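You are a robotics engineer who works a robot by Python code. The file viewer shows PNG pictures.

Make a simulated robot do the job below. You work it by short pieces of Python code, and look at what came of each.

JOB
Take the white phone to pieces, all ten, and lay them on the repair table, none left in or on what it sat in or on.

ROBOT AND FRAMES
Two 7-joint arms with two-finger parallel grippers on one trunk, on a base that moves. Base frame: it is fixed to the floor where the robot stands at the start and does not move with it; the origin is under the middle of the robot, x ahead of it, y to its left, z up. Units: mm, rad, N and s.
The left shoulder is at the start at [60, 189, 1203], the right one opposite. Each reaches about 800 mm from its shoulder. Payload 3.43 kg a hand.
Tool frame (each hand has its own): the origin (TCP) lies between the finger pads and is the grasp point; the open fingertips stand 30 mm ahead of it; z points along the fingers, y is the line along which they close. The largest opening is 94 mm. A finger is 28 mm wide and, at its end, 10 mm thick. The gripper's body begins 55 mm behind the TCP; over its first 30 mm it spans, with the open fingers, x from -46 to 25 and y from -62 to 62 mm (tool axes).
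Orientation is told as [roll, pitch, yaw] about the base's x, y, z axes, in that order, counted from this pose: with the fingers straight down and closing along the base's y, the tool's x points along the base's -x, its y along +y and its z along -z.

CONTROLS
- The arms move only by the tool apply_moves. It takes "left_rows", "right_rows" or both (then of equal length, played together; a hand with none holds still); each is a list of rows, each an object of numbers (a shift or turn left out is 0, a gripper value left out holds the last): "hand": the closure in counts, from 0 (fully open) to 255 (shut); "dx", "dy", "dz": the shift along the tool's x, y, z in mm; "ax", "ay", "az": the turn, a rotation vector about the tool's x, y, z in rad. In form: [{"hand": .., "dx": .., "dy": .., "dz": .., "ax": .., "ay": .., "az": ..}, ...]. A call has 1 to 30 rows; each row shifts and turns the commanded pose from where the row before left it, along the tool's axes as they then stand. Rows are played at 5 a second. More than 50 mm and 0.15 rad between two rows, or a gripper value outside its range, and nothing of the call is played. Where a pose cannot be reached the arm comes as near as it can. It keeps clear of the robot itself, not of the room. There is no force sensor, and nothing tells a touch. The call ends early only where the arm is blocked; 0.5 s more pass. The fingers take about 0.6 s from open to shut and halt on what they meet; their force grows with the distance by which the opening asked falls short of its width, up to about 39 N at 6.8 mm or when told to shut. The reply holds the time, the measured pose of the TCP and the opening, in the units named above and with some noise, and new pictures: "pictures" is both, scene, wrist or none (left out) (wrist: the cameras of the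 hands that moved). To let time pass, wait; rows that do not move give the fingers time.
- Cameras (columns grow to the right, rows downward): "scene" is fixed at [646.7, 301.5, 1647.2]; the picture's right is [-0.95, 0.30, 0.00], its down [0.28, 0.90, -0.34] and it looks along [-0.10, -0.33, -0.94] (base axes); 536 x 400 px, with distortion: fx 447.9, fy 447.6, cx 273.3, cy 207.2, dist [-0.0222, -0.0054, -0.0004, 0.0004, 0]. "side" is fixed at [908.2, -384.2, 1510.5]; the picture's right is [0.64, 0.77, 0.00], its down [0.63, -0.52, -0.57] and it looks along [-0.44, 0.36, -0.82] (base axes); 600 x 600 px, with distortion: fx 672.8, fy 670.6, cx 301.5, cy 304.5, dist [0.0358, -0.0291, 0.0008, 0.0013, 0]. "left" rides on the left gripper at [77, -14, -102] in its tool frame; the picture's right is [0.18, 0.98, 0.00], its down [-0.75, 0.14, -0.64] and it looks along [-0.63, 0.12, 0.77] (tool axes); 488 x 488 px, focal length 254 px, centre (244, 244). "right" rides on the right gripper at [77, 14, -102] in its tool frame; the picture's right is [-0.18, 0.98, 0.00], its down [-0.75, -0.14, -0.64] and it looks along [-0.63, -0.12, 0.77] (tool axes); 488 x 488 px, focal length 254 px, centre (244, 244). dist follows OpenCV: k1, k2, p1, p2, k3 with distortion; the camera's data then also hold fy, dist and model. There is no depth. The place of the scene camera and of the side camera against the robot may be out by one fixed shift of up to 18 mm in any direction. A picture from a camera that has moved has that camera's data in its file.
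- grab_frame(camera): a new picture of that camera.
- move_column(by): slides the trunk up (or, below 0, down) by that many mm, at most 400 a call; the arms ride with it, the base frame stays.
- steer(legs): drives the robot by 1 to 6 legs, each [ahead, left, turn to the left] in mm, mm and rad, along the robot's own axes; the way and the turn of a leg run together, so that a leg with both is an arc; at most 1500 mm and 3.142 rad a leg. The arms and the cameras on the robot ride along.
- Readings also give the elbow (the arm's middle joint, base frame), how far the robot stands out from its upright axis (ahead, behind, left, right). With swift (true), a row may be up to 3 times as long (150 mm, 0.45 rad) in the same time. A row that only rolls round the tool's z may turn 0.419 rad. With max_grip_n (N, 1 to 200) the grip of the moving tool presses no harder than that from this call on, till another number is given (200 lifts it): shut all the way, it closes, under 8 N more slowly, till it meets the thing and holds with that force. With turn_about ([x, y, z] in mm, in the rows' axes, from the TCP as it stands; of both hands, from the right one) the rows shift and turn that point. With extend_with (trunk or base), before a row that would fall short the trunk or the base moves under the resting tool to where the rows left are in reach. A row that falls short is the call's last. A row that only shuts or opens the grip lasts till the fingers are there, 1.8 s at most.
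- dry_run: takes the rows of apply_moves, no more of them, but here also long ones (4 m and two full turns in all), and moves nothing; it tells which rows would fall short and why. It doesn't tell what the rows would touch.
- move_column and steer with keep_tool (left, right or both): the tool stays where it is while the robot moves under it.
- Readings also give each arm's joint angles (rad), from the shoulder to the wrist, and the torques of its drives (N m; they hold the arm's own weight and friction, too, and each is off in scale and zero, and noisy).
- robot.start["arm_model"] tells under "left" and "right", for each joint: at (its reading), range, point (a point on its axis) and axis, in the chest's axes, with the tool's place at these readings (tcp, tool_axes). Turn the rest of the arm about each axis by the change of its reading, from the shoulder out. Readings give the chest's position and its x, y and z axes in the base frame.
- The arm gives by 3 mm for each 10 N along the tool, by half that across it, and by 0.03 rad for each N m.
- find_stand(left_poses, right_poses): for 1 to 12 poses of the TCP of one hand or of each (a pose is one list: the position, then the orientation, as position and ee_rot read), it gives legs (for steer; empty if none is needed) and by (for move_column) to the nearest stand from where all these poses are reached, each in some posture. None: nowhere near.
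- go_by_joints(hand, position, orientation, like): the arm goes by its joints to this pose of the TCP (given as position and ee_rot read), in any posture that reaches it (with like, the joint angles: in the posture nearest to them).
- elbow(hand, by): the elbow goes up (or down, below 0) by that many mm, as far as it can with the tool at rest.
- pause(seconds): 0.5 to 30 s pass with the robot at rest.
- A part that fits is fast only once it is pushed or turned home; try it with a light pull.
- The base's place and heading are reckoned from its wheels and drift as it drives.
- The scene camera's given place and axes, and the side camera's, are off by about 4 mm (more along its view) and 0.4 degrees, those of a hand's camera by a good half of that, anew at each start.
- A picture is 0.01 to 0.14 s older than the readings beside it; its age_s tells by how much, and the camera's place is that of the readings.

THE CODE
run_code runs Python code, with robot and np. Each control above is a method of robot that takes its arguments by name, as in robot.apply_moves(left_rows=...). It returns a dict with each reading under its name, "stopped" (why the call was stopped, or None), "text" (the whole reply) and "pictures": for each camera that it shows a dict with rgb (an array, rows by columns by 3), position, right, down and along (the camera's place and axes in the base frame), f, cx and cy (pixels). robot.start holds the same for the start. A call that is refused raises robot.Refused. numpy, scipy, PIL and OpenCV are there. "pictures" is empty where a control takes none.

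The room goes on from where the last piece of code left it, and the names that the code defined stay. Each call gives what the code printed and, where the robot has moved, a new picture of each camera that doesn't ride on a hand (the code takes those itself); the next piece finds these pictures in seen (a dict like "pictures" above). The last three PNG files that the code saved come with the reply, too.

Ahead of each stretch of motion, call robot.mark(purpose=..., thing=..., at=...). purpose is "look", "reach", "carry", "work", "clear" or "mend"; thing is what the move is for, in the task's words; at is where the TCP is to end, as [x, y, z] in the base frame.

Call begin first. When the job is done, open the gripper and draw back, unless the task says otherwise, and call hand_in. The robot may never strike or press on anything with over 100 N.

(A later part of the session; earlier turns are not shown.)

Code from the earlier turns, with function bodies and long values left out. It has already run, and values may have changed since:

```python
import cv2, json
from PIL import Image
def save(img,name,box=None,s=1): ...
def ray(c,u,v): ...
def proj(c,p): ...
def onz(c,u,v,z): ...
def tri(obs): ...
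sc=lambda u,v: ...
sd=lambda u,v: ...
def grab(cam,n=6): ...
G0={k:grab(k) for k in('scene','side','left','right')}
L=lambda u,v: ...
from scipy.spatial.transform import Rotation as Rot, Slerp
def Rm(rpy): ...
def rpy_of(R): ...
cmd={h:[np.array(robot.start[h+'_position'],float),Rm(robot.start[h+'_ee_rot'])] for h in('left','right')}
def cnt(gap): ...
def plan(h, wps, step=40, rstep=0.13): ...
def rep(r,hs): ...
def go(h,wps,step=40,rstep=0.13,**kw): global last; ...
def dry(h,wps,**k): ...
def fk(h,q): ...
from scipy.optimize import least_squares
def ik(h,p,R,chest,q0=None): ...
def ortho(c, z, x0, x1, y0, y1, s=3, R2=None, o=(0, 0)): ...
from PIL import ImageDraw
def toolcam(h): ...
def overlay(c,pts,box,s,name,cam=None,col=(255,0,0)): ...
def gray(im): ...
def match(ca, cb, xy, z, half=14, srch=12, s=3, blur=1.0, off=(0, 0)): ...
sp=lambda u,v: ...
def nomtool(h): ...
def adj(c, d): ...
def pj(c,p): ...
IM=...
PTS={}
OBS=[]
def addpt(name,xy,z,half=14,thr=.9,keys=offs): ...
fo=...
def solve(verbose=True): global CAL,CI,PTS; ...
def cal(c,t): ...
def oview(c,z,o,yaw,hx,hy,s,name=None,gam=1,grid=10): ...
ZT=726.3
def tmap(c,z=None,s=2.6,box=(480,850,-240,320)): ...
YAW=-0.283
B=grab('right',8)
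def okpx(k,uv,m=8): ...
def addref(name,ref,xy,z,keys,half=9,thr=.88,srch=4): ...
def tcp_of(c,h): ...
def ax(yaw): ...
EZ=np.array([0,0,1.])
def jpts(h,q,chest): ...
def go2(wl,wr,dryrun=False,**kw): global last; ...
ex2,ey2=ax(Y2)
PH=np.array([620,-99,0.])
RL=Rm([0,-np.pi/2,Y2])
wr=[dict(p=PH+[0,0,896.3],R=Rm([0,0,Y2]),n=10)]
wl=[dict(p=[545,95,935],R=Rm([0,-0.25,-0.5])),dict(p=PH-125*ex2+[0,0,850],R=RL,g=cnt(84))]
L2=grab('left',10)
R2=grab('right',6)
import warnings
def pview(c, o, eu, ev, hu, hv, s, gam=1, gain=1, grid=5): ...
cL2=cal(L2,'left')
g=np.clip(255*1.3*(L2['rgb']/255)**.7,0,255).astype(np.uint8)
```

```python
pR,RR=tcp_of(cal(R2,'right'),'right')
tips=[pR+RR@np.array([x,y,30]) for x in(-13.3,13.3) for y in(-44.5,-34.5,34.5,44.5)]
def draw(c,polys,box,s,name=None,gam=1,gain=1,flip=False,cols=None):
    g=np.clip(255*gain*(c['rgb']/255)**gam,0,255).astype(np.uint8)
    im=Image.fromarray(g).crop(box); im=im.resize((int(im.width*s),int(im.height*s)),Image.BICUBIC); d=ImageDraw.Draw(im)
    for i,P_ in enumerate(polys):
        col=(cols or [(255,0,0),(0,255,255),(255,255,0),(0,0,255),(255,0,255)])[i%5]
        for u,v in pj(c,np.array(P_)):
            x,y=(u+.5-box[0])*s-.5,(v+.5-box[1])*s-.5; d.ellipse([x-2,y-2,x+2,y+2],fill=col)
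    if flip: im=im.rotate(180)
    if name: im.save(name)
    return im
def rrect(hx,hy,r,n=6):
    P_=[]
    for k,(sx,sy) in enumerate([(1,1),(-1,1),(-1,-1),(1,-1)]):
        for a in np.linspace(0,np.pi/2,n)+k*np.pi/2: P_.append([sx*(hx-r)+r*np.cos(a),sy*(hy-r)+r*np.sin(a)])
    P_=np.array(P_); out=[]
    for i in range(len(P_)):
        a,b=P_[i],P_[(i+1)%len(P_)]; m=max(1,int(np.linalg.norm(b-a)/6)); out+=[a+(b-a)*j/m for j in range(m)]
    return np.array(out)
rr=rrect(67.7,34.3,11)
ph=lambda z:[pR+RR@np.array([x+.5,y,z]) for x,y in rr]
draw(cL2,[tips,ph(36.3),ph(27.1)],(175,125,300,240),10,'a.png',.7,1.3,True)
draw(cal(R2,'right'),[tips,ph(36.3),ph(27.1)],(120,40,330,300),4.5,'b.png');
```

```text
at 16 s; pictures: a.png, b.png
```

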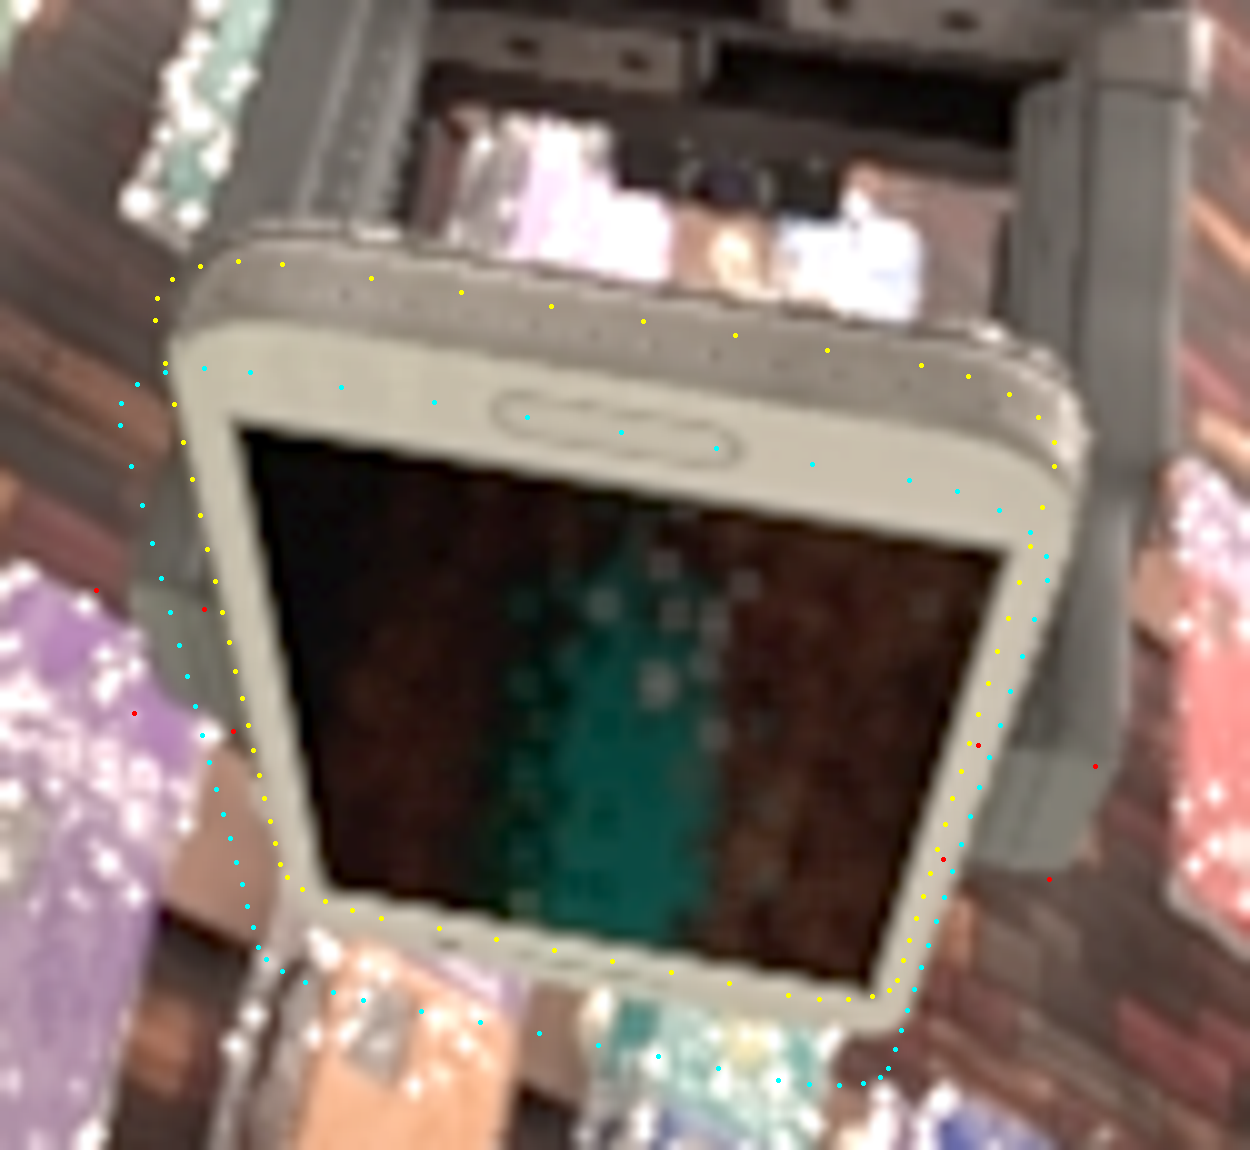

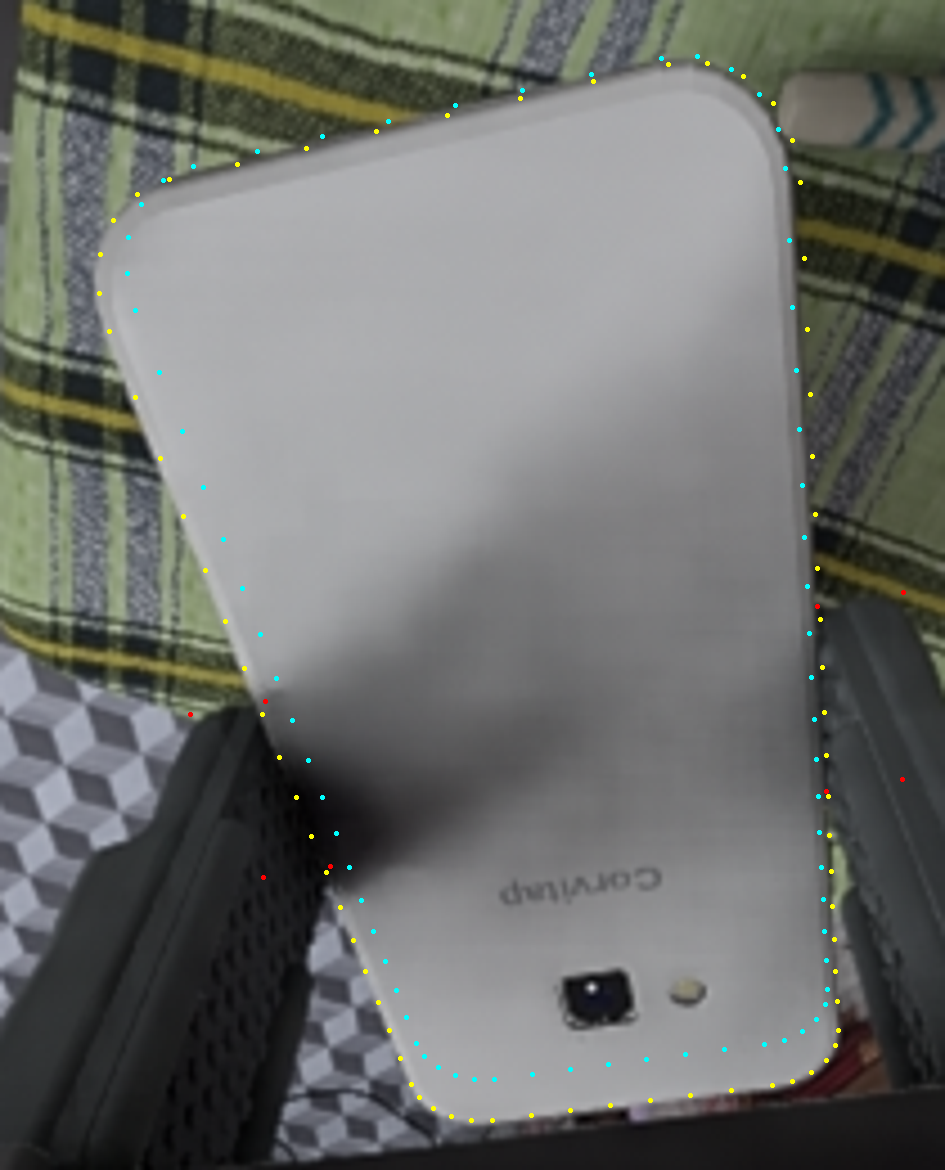

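```python
def sample(img,uv):
    return cv2.remap(img,uv[...,0].astype(np.float32),uv[...,1].astype(np.float32),cv2.INTER_CUBIC)
def edgepts(c,a,b,n=12,w=2.5,sign=0,ch=None):
    # sub-pixel edge points along the picture segment a-b
    g=c['rgb'].astype(np.float32); a=np.array(a,float);b=np.array(b,float); t=(b-a)/np.linalg.norm(b-a); nn=np.array([-t[1],t[0]])
    ss=np.arange(-w,w+.01,.1); out=[]; L_=np.linalg.norm(b-a)/n
    for f in (np.arange(n)+.5)/n:
        p=a+(b-a)*f
        uv=p+ss[:,None,None]*nn+np.linspace(-L_/2,L_/2,7)[None,:,None]*t
        pr=sample(g,uv).mean(1); d=np.gradient(cv2.GaussianBlur(pr,(1,9),2.5),axis=0)
        m=np.linalg.norm(d,axis=1) if sign==0 else sign*d.sum(1)
        i=m[2:-2].argmax()+2; out.append(p+ss[i]*nn)
    return np.array(out)
fl=lambda u,v:(175+(1250-u-.5)/10-.5,125+(1150-v-.5)/10-.5)
EL=dict(near=edgepts(L2,fl(300,327),fl(930,428),w=1.5),far=edgepts(L2,fl(380,945),fl(840,1025),w=1.5),l=edgepts(L2,fl(185,410),fl(280,840),w=1.5),r=edgepts(L2,fl(1060,550),fl(925,970),w=1.5))
im=Image.fromarray(L2['rgb']).crop((175,125,300,240)).resize((1250,1150),Image.BICUBIC); d=ImageDraw.Draw(im)
for k,v in EL.items():
    for u,w_ in v: x,y=(u+.5-175)*10-.5,(w_+.5-125)*10-.5; d.ellipse([x-2,y-2,x+2,y+2],fill=(255,0,0))
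im.rotate(180).save('a.png')
def onplane(c,uv,o,n):
    out=[]
    for u,v in uv:
        p,dd=ray(c,u,v); out.append(p+dd*((o-p)@n)/(dd@n))
    return np.array(out)
for z in(858,860,862,864,866):
    o=np.array([*pR[:2],z]); res={}
    for k,v in EL.items():
        q=onplane(cL2,v,o,EZ)-o; res[k]=np.median(q@(ex2 if k in('near','far') else ey2))
        if k in 'lr': res[k+'s']=np.polyfit(q@ex2,q@ey2,1)[0]
    print(z,{k:round(v,3) for k,v in res.items()},'len',round(res['far']-res['near'],1),'wid',round(res['l']-res['r'],1))
draw(cal(R2,'right'),[[tcp_of(cL2,'left')[0]+tcp_of(cL2,'left')[1]@np.array([x,y,30]) for x in(-13.3,13.3) for y in(-52,-42,42,52)]],(40,0,160,50),10,'b.png',.7,1.2);
```

```text
858 {'near': np.float64(-79.847), 'far': np.float64(40.783), 'l': np.float64(27.901), 'ls': np.float64(0.001), 'r': np.float64(-34.261), 'rs': np.float64(0.01)} len 120.6 wid 62.2
860 {'near': np.float64(-76.426), 'far': np.float64(47.052), 'l': np.float64(28.92), 'ls': np.float64(0.001), 'r': np.float64(-34.71), 'rs': np.float64(0.01)} len 123.5 wid 63.6
862 {'near': np.float64(-73.005), 'far': np.float64(53.322), 'l': np.float64(29.94), 'ls': np.float64(0.001), 'r': np.float64(-35.158), 'rs': np.float64(0.01)} len 126.3 wid 65.1
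864 {'near': np.float64(-69.583), 'far': np.float64(59.592), 'l': np.float64(30.959), 'ls': np.float64(0.001), 'r': np.float64(-35.606), 'rs': np.float64(0.01)} len 129.2 wid 66.6
866 {'near': np.float64(-66.162), 'far': np.float64(65.862), 'l': np.float64(31.979), 'ls': np.float64(0.001), 'r': np.float64(-36.055), 'rs': np.float64(0.01)} len 132.0 wid 68.0
at 16 s; pictures: a.png, b.png
```

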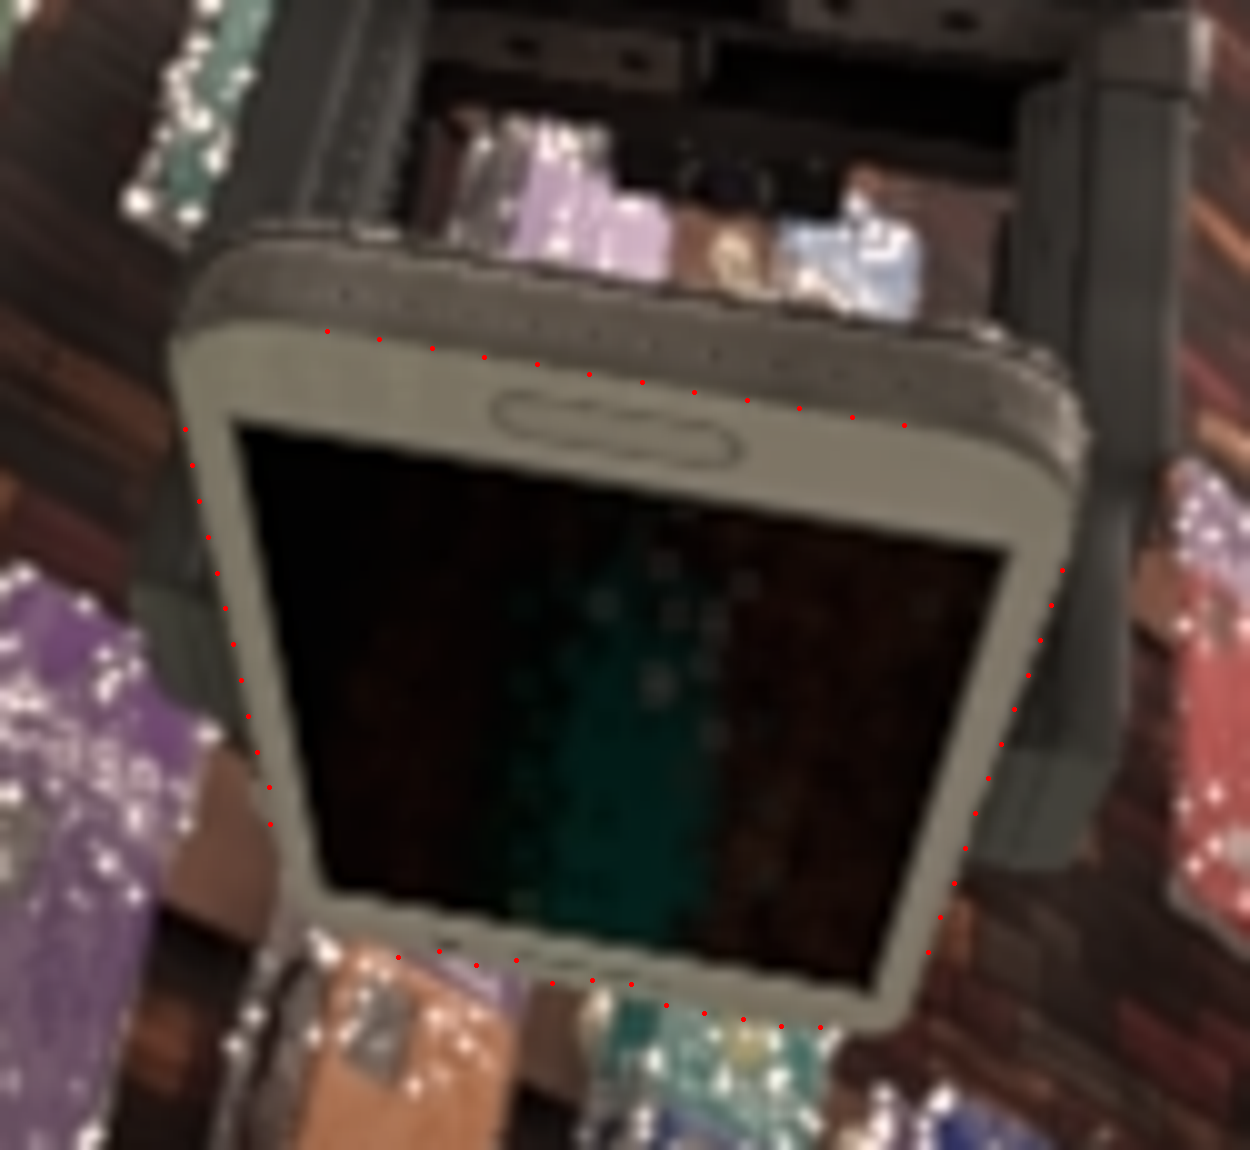

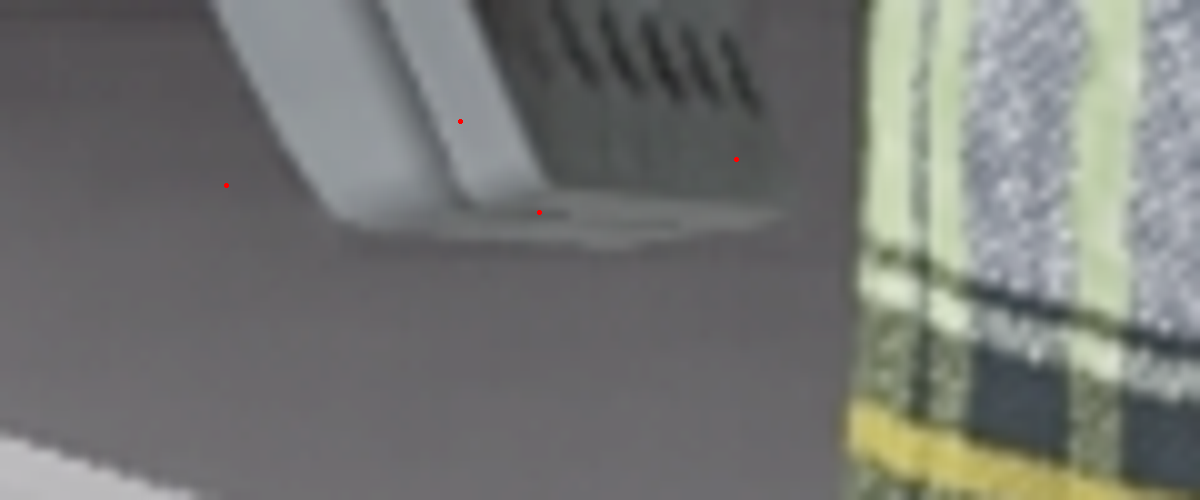

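```python
def bright(c,gam=.5,gain=1.3): return np.clip(255*gain*(c['rgb']/255)**gam,0,255).astype(np.uint8)
save(bright(L2,.5,1.6),'a.png',(170,205,290,285),11)
def crops(c,cs,h=16,s=10):
    return np.hstack([np.array(Image.fromarray(bright(c,.5,1.8)).crop((u-h,v-h,u+h,v+h)).resize((2*h*s,2*h*s),Image.BICUBIC)) for u,v in cs])
csL=[(101,289),(175,297),(336,316),(396,322)]; csR=[(82,333),(143,327),(308,310),(384,302)]
save(np.vstack([crops(G0['left'],csL),crops(L2,csL),crops(G0['right'],csR),crops(R2,csR)]),'b.png')
```

```text
at 16 s; pictures: a.png, b.png
```

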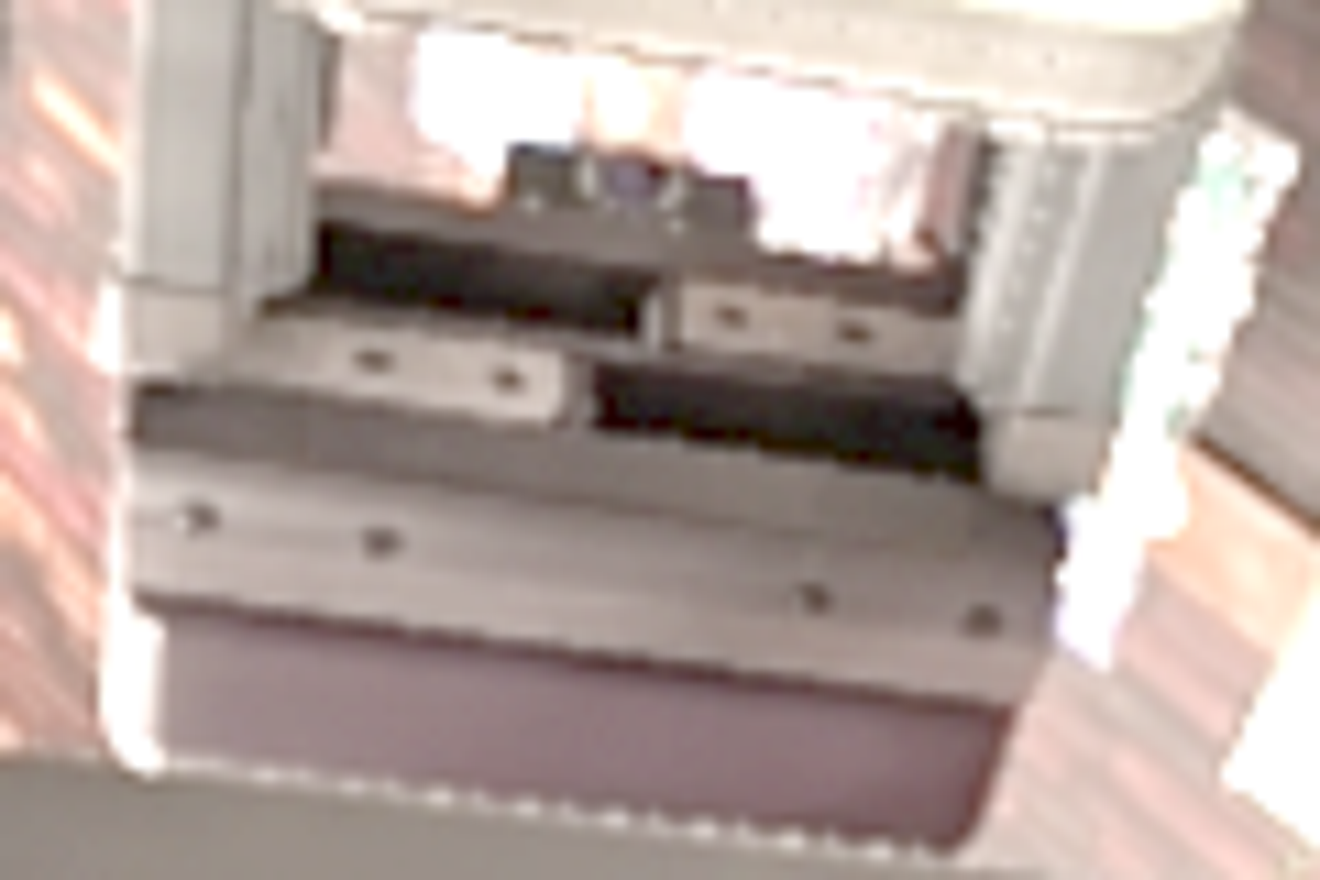

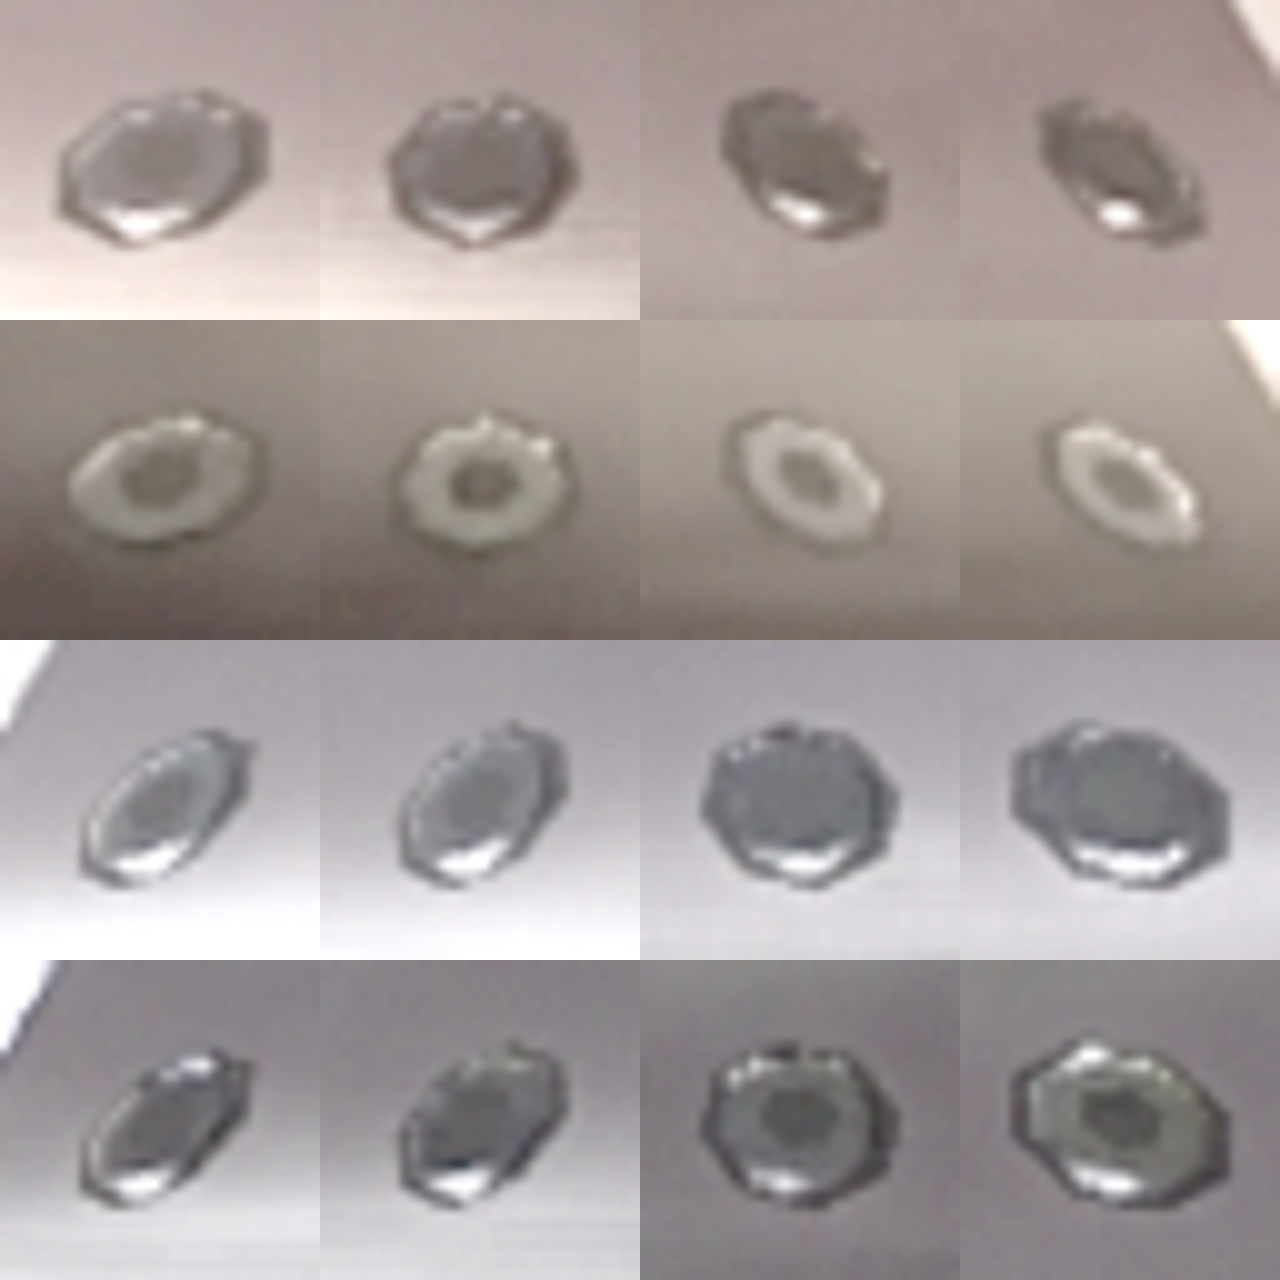

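```python
scrO={'left':np.array([(u+(a+.5)/10-16-.5,v+(b+.5)/10-16-.5) for (u,v),(a,b) in zip(csL,[(160,163),(162,163),(169,158),(166,165)])]),
      'right':np.array([(u+(a+.5)/10-16-.5,v+(b+.5)/10-16-.5) for (u,v),(a,b) in zip(csR,[(163,164),(161,159),(157,158),(161,159)])])}
scrL2=np.array([(170+(a+.5)/11-.5,205+(b+.5)/11-.5) for a,b in[(200,518),(381,540),(814,597),(982,618)]])
tipL2=np.array([fl(*q) for q in[(1117,765),(1070,872),(132,585)]])
tipR2=np.array([(40+(a+.5)/10-.5,(b+.5)/10-.5) for a,b in[(545,190),(785,212)]])
f45=lambda u,v:(120+(u+.5)/4.5-.5,40+(v+.5)/4.5-.5)
fB=lambda u,v:(60+(u+.5)/3.2-.5,(v+.5)/3.2-.5)
ER=dict(near=edgepts(R2,f45(220,165),f45(630,72),w=1.8),l=edgepts(R2,f45(115,345),f45(235,650),w=1.8),r=edgepts(R2,f45(793,200),f45(812,560),w=1.8),far=edgepts(R2,f45(520,1116),f45(770,1088),w=1.8))
EB=dict(near=edgepts(B,fB(330,250),fB(620,180),w=1.8),l=edgepts(B,fB(262,375),fB(350,590),w=1.8),r=edgepts(B,fB(747,270),fB(765,560),w=1.8),far=edgepts(B,fB(545,921),fB(720,902),w=1.8))
IM['R2']=('right',R2); IM['L2']=('left',L2); CI['R2']=cal(R2,'right')
for i,xy in enumerate([(530,-52),(531,-30),(531,-10),(605,-42),(608,-25),(685,-46),(688,-65)]):
    print(xy,addref('e%d'%i,'side',xy,ZT,['R2','R1','L1','scene'],half=11,srch=6,thr=.85))
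def solve2():
    global CAL,CI,PTS,EXTRA
    hk=[k for k in IM if IM[k][0] in('left','right')]; pn=list(PTS)
    e0=dict(w=13.3,dl=0,tz=30,sx=22,sy1=22,sy2=39,sz=-63,hl=67.7,hw=34.3,px=0,py=0,pz=27,pa=0,pb=0,pc=0,th=8,fi=.3,bx=619,by=-99,bz=734,ba=YAW)
    NE=27+len(e0)
    def unpack(x):
        cal=dict(scene=x[0:6],side=x[6:12],left=x[12:18],right=x[18:24],sh=x[24:27]); ci={}; e=dict(zip(e0,x[27:NE]))
        for k,(t,c) in IM.items():
            c=adj(c,cal[t])
            if k in hk: i=NE+6*hk.index(k); c=adj(c,x[i:i+6])
            else: c['position']=c['position']+cal['sh']
            ci[k]=c
        return cal,ci,e,x[NE+6*len(hk):].reshape(-1,3)
    by={k:([pn.index(n) for n,kk,_ in OBS if kk==k],np.array([uv for n,kk,uv in OBS if kk==k])) for k in IM}
    def tcp(c,t):
        Mt=np.stack([t['right'],t['down'],t['along']],1); Mc=np.stack([c['right'],c['down'],c['along']],1); R=Mc@Mt.T; return c['position']-R@t['position'],R
    def edge(c,E,o,R,hl,hw,sg):
        r=[]
        for k,uv in E.items():
            d=c['along']+((uv[:,0]-244)/254.1)[:,None]*c['right']+((uv[:,1]-244)/254.1)[:,None]*c['down']
            q=(c['position']+d*(((o-c['position'])@R[:,2])/(d@R[:,2]))[:,None]-o)@R
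            r.append({'near':q[:,0]-hl,'far':q[:,0]+hl,'l':sg*q[:,1]-hw,'r':sg*q[:,1]+hw}[k]/{'near':.7,'far':2.5,'l':.4,'r':.4}[k])
        return np.concatenate(r)
    def f(x,show=False):
        cal,ci,e,X=unpack(x); r={}; T={h:adj(nomtool(h),cal[h]) for h in fo}
        for k,(idx,uv) in by.items():
            if idx: r[k]=(pj(ci[k],X[idx])-uv).ravel()/.25
        w,dl,tz=e['w'],e['dl'],e['tz']; g=47+dl
        scr=np.array([[e['sx'],y,e['sz']] for y in(-e['sy2'],-e['sy1'],e['sy1'],e['sy2'])])
        for h in fo:
            r['f'+h]=(pj(T[h],np.array([[w,-g,tz],[-w,-g,tz],[w,g,tz],[-w,g,tz]]))-np.array(fo[h])).ravel()/.7
            r['s'+h]=(pj(T[h],scr)-scrO[h]).ravel()/.3
            r['p'+h]=cal[h]/[1.5,1.5,2.5,.003,.003,.003]
        pR,RR=tcp(ci['R2'],T['right']); pL,RL_=tcp(ci['L2'],T['left'])
        r['sL2']=(pj(ci['L2'],pR+scr@RR.T)-scrL2).ravel()/.3
        go_=34.55+dl+9.3
        r['tL2']=(pj(ci['L2'],pR+np.array([[w,-go_,tz],[-w,-go_,tz],[w,go_,tz]])@RR.T)-tipL2).ravel()/.8
        r['tR2']=(pj(ci['R2'],pL+np.array([[-w,-42-dl,tz],[w,-42-dl,tz]])@RL_.T)-tipR2).ravel()/.8
        Rp=RR@Rot.from_rotvec([e['pa'],e['pb'],e['pc']]).as_matrix(); op=pR+RR@np.array([e['px'],e['py'],e['pz']])
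        r['eR']=edge(ci['R2'],ER,op,Rp,e['hl'],e['hw'],-1)
        r['eL']=edge(ci['L2'],EL,op+Rp[:,2]*e['th'],Rp,e['hl']-e['fi'],e['hw']-e['fi'],1)
        r['eB']=edge(ci['B'],EB,np.array([e['bx'],e['by'],e['bz']]),Rm([0,0,e['ba']]),e['hl'],e['hw'],-1)
        zt=np.mean([X[pn.index(n)][2] for n in('c6','c10','c12','d0','d1','d2','d6','d8')]); zl=X[pn.index('lens2')][2]
        r['pri']=np.array([(w-14)/1,dl/1.5,(tz-30)/.5,(e['bz']-(zl-1.2))/.6,(e['bz']-zt-e['th'])/.4,(e['fi']-.2)/.3,e['pa']/.01,e['pb']/.01])
        r['fix']=np.r_[cal['scene']/[3,3,6,.005,.005,.005],cal['side']/[3,3,6,.005,.005,.005],cal['sh']/10]
        r['img']=(x[NE:NE+6*len(hk)].reshape(-1,6)/[.6,.6,.6,.002,.002,.002]).ravel()
        if show:
            for k,v in r.items(): print(k,len(v),round(float((v**2).sum()),1),v.round(1) if len(v)<10 else '')
            print('table',zt,'lens',zl,'R',pR,'L',pL)
        return np.concatenate(list(r.values()))
    x0=np.r_[np.zeros(27),list(e0.values()),np.zeros(6*len(hk)),np.concatenate([PTS[n] for n in pn])]
    s=least_squares(f,x0,loss='soft_l1',f_scale=2,x_scale='jac',max_nfev=60)
    CAL,CI,EXTRA,X=unpack(s.x); PTS=dict(zip(pn,X)); f(s.x,True)
    sd_=np.sqrt(np.diag(np.linalg.inv(s.jac.T@s.jac)))
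    print({k:np.round(v,4) for k,v in CAL.items()}); print({k:(round(float(v),3),round(float(z),3)) for (k,v),z in zip(EXTRA.items(),sd_[27:NE])})
    print({k:s.x[NE+6*i:NE+6+6*i].round(4) for i,k in enumerate(hk)})
solve2()
```

```text
(530, -52) ['R2', 'R1', 'L1', 'scene', 'side']
(531, -30) ['R1', 'L1', 'scene', 'side']
(531, -10) ['L1', 'side']
(605, -42) ['scene', 'side']
(608, -25) []
(685, -46) ['R2', 'scene', 'side']
(688, -65) ['R2', 'side']
scene 40 7.4 
side 70 2.5 
L1 50 2.7 
R1 50 4.7 
A 36 1.8 
B 20 0.4 
R2 6 0.1 [ 0.3 -0.1 -0.1 -0.   0.  -0. ]
fright 8 3.3 [-0.4 -0.8  0.2  0.5 -0.   1.2  0.3  0.7]
sright 8 1.4 [ 0.2  0.3 -0.2  0.6  0.4 -0.3 -0.3 -0.7]
pright 6 4.7 [ 1.2 -1.  -0.6  0.3 -1.  -0.9]
fleft 8 5.1 [ 0.  -0.4  0.6 -1.8 -0.5  0.2 -0.1 -1. ]
sleft 8 1.3 [-0.  -0.2  0.3  1.  -0.3 -0.3 -0.2 -0.2]
pleft 6 3.1 [ 0.1  0.8 -1.2  0.7  0.3  0.6]
sL2 8 5.0 [-0.9 -0.4 -0.2  0.3 -0.2  0.5  1.5  1.2]
tL2 6 2.7 [ 0.2  0.2  0.1 -0.6  1.4 -0.5]
tR2 4 2.9 [-1.3 -0.5  1.   0.1]
eR 48 2.0 
eL 48 12.4 
eB 48 1.1 
pri 8 2.5 [-0.5  0.8 -0.5  0.3  0.4 -0.   0.  -1. ]
fix 15 2.4 
img 36 17.9 
table 730.7489919476241 lens 739.60054856367 R [619.83958463 -97.05313974 896.91651199] L [563.75380358  13.50310908 849.9288765 ]
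{'scene': array([ 0.108 , -0.9662,  1.7322,  0.0027, -0.0028, -0.0027]), 'side': array([ 1.232 , -0.3966, -0.1984, -0.0022,  0.0006, -0.0047]), 'left': array([ 0.1855,  1.1996, -3.0635,  0.0021,  0.001 ,  0.0019]), 'right': array([ 1.7865, -1.521 , -1.4533,  0.0008, -0.003 , -0.0027]), 'sh': array([1.4183, 1.7335, 2.1436])}
{'w': (13.481, 0.188), 'dl': (1.239, 0.238), 'tz': (29.754, 0.39), 'sx': (24.368, 0.338), 'sy1': (21.704, 0.119), 'sy2': (39.58, 0.208), 'sz': (-64.319, 0.624), 'hl': (68.152, 0.434), 'hw': (34.511, 0.192), 'px': (2.119, 0.497), 'py': (-0.126, 0.169), 'pz': (24.402, 0.753), 'pa': (0.0, 0.006), 'pb': (-0.01, 0.003), 'pc': (-0.011, 0.003), 'th': (7.644, 0.708), 'fi': (0.197, 0.157), 'bx': (616.152, 0.597), 'by': (-98.493, 0.526), 'bz': (738.57, 0.922), 'ba': (-0.28, 0.007)}
{'L1': array([ 0.1766,  0.209 , -0.5839,  0.0001,  0.0005,  0.0005]), 'R1': array([ 0.9293, -0.3828,  0.7678,  0.001 ,  0.0008,  0.0002]), 'A': array([-1.2693,  0.0797, -0.0634, -0.0005, -0.0013, -0.0009]), 'B': array([-0.3179,  0.2859, -0.1001,  0.0003, -0.0007,  0.0006]), 'R2': array([-0.2658,  0.2105,  0.0896,  0.0007, -0.0008,  0.0009]), 'L2': array([ 0.9595,  0.0981, -0.2727, -0.0011,  0.0026,  0.0011])}
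at 16 s; pictures: none, as the robot has not moved
```

```python
ZT=730.7
Y3=-1.092; RL=Rm([0,-np.pi/2,Y3])
pl=cmd['left'][0]+72*ex2-0.7*ey2+5.8*EZ
r=go('left',[dict(p=pl-40*ex2,R=RL,n=2),dict(p=pl,n=2)])
L3=grab('left',8); R3=grab('right',6)
cL3=cal(L3,'left'); cR3=cal(R3,'right')
pL,RL_=tcp_of(cL3,'left'); pR,RR=tcp_of(cR3,'right'); print(pL,pR)
e=EXTRA; Rp=RR@Rot.from_rotvec([e['pa'],e['pb'],e['pc']]).as_matrix(); op=pR+RR@np.array([e['px'],e['py'],e['pz']])
rr=rrect(68.1,34.5,11); ph=lambda z:[op+Rp@np.array([x,y,z]) for x,y in rr]
draw(cL3,[ph(7.64),ph(0)],(140,150,350,300),7,'a.png',.6,1.3,True)
draw(cR3,[ph(0),[pL+RL_@np.array([x,y,z]) for x in(-13.5,) for y in(-43.2,43.2) for z in(30,20,10,0,-10,-20)]],(60,0,400,220),4,'b.png',.8,1.1);
```

```text
left pos [595.8, -52.8, 858.1] rot [0.296, -1.564, -1.389] gap 83.9 | cmd [595.3 -52.1 855.8] [-1.092 -1.571  0.   ] 27 | tq [0.13, -13.73, -5.06, -0.23, -0.32, -0.91, -0.05]
t 17.5 stopped None
[593.51397812 -52.30190142 856.32790259] [620.05484813 -96.98915669 896.89074971]
at 17 s; pictures: scene, side, a.png, b.png
```

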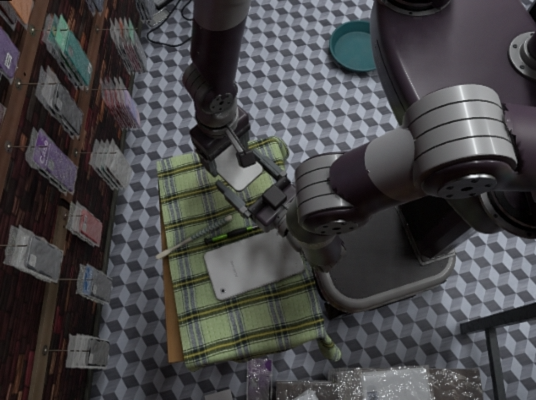

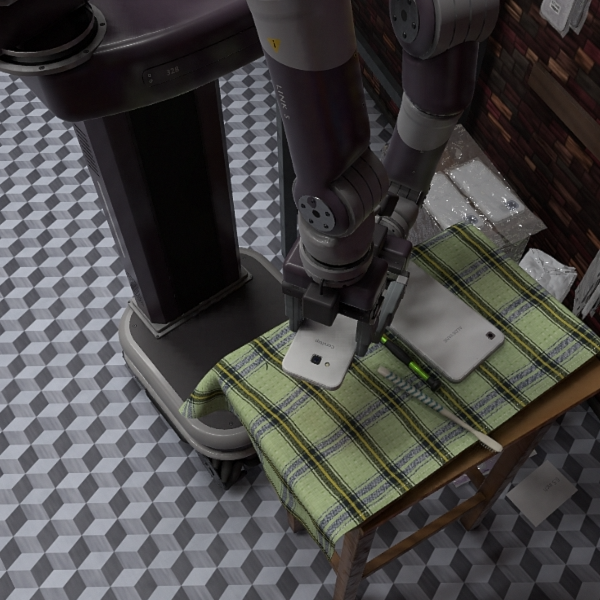

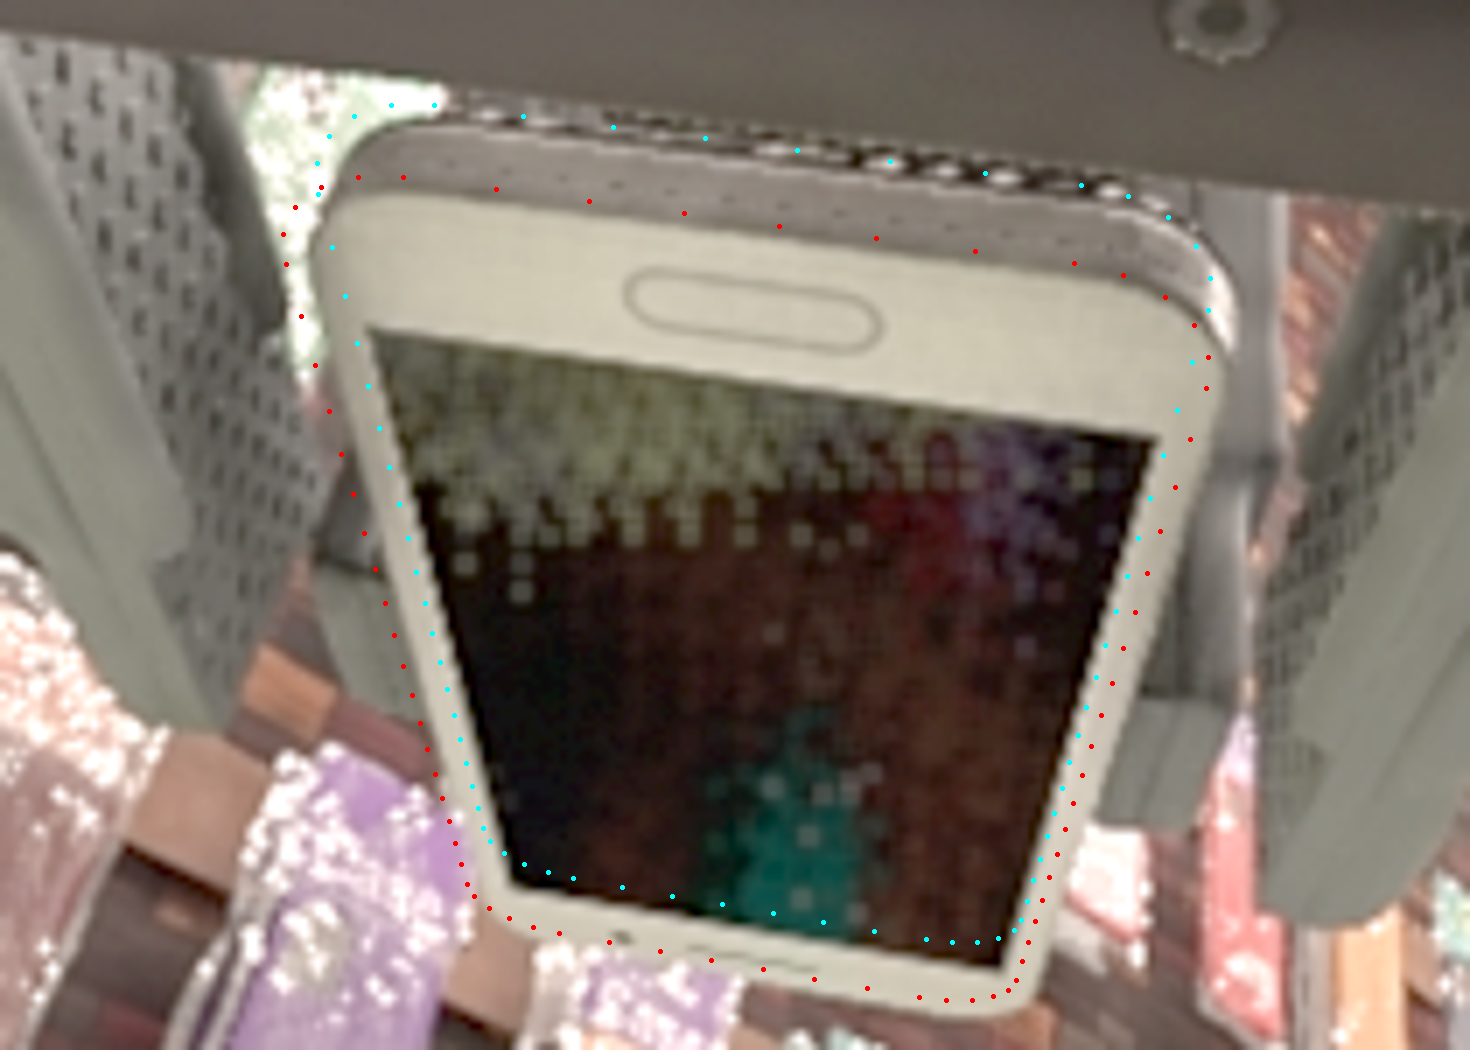

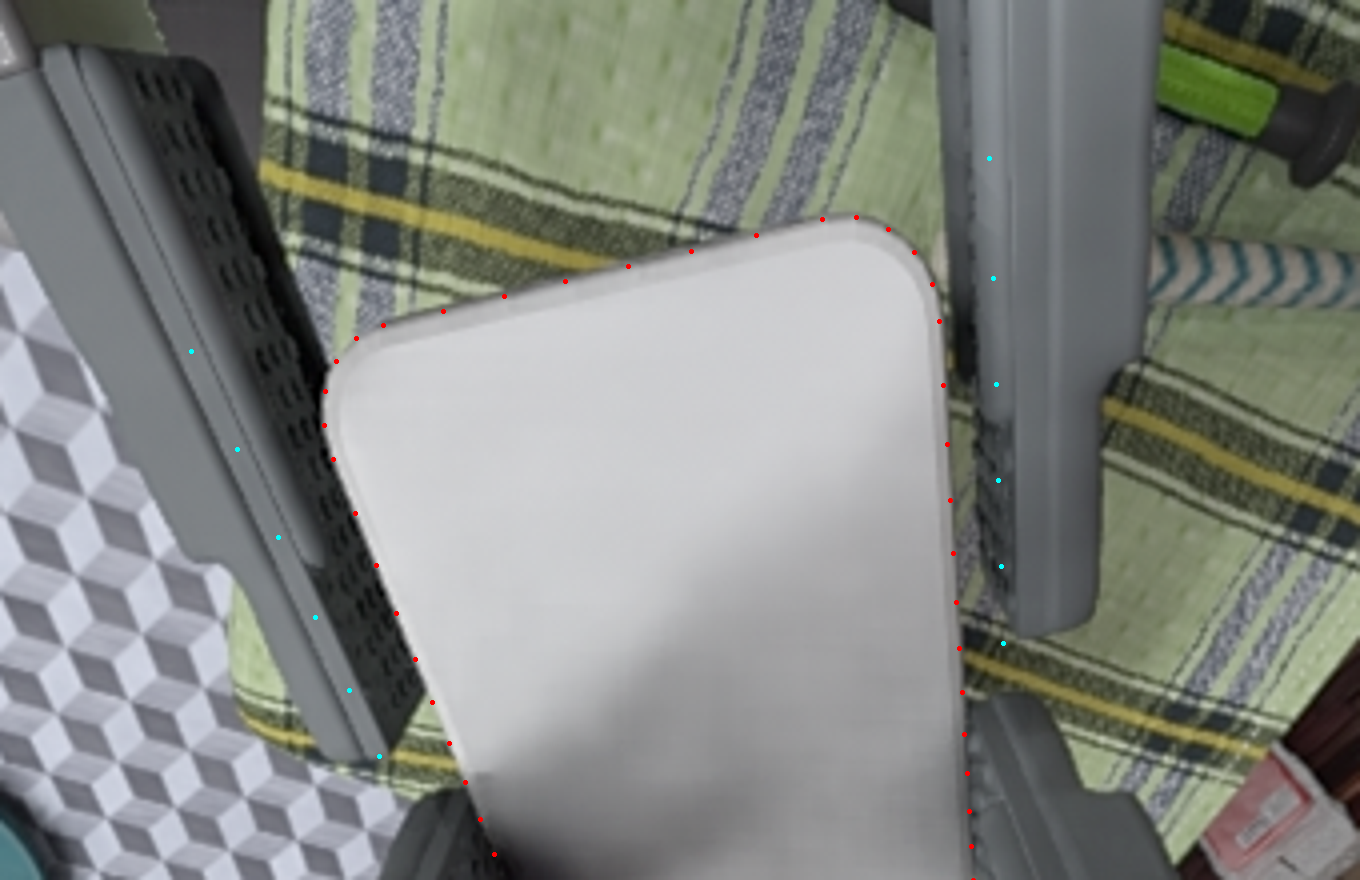

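```python
pl=cmd['left'][0]-1.3*ey2-1.4*EZ
r=go('left',[dict(p=pl,g=cnt(74)),dict(g=255)],max_grip_n=25)
L4=grab('left',6); R4=grab('right',6)
cL4=cal(L4,'left'); cR4=cal(R4,'right')
pL,RL_=tcp_of(cL4,'left'); pR,RR=tcp_of(cR4,'right'); print(pL,pR)
Rp=RR@Rot.from_rotvec([e['pa'],e['pb'],e['pc']]).as_matrix(); op=pR+RR@np.array([e['px'],e['py'],e['pz']])
draw(cL4,[ph(7.64),ph(0)],(140,150,350,300),7,'a.png',.6,1.3,True)
draw(cR4,[ph(0),[pL+RL_@np.array([x,y,z]) for x in(-13.5,) for y in(-35.7,35.7) for z in(30,20,10,0,-10,-20)]],(60,0,400,220),4,'b.png',.8,1.1);
```

```text
left pos [593.9, -51.5, 855.9] rot [0.002, -1.566, -1.091] gap 73.1 | cmd [594.2 -52.7 854.4] [-1.092 -1.571  0.   ] 255 | tq [-1.04, -13.37, -4.16, 0.46, -1.13, -1.03, -0.07]
t 18.3 stopped None
[593.43194855 -52.41975397 854.99361681] [620.11047929 -98.47124654 896.97775488]
at 18 s; pictures: scene, side, a.png, b.png
```

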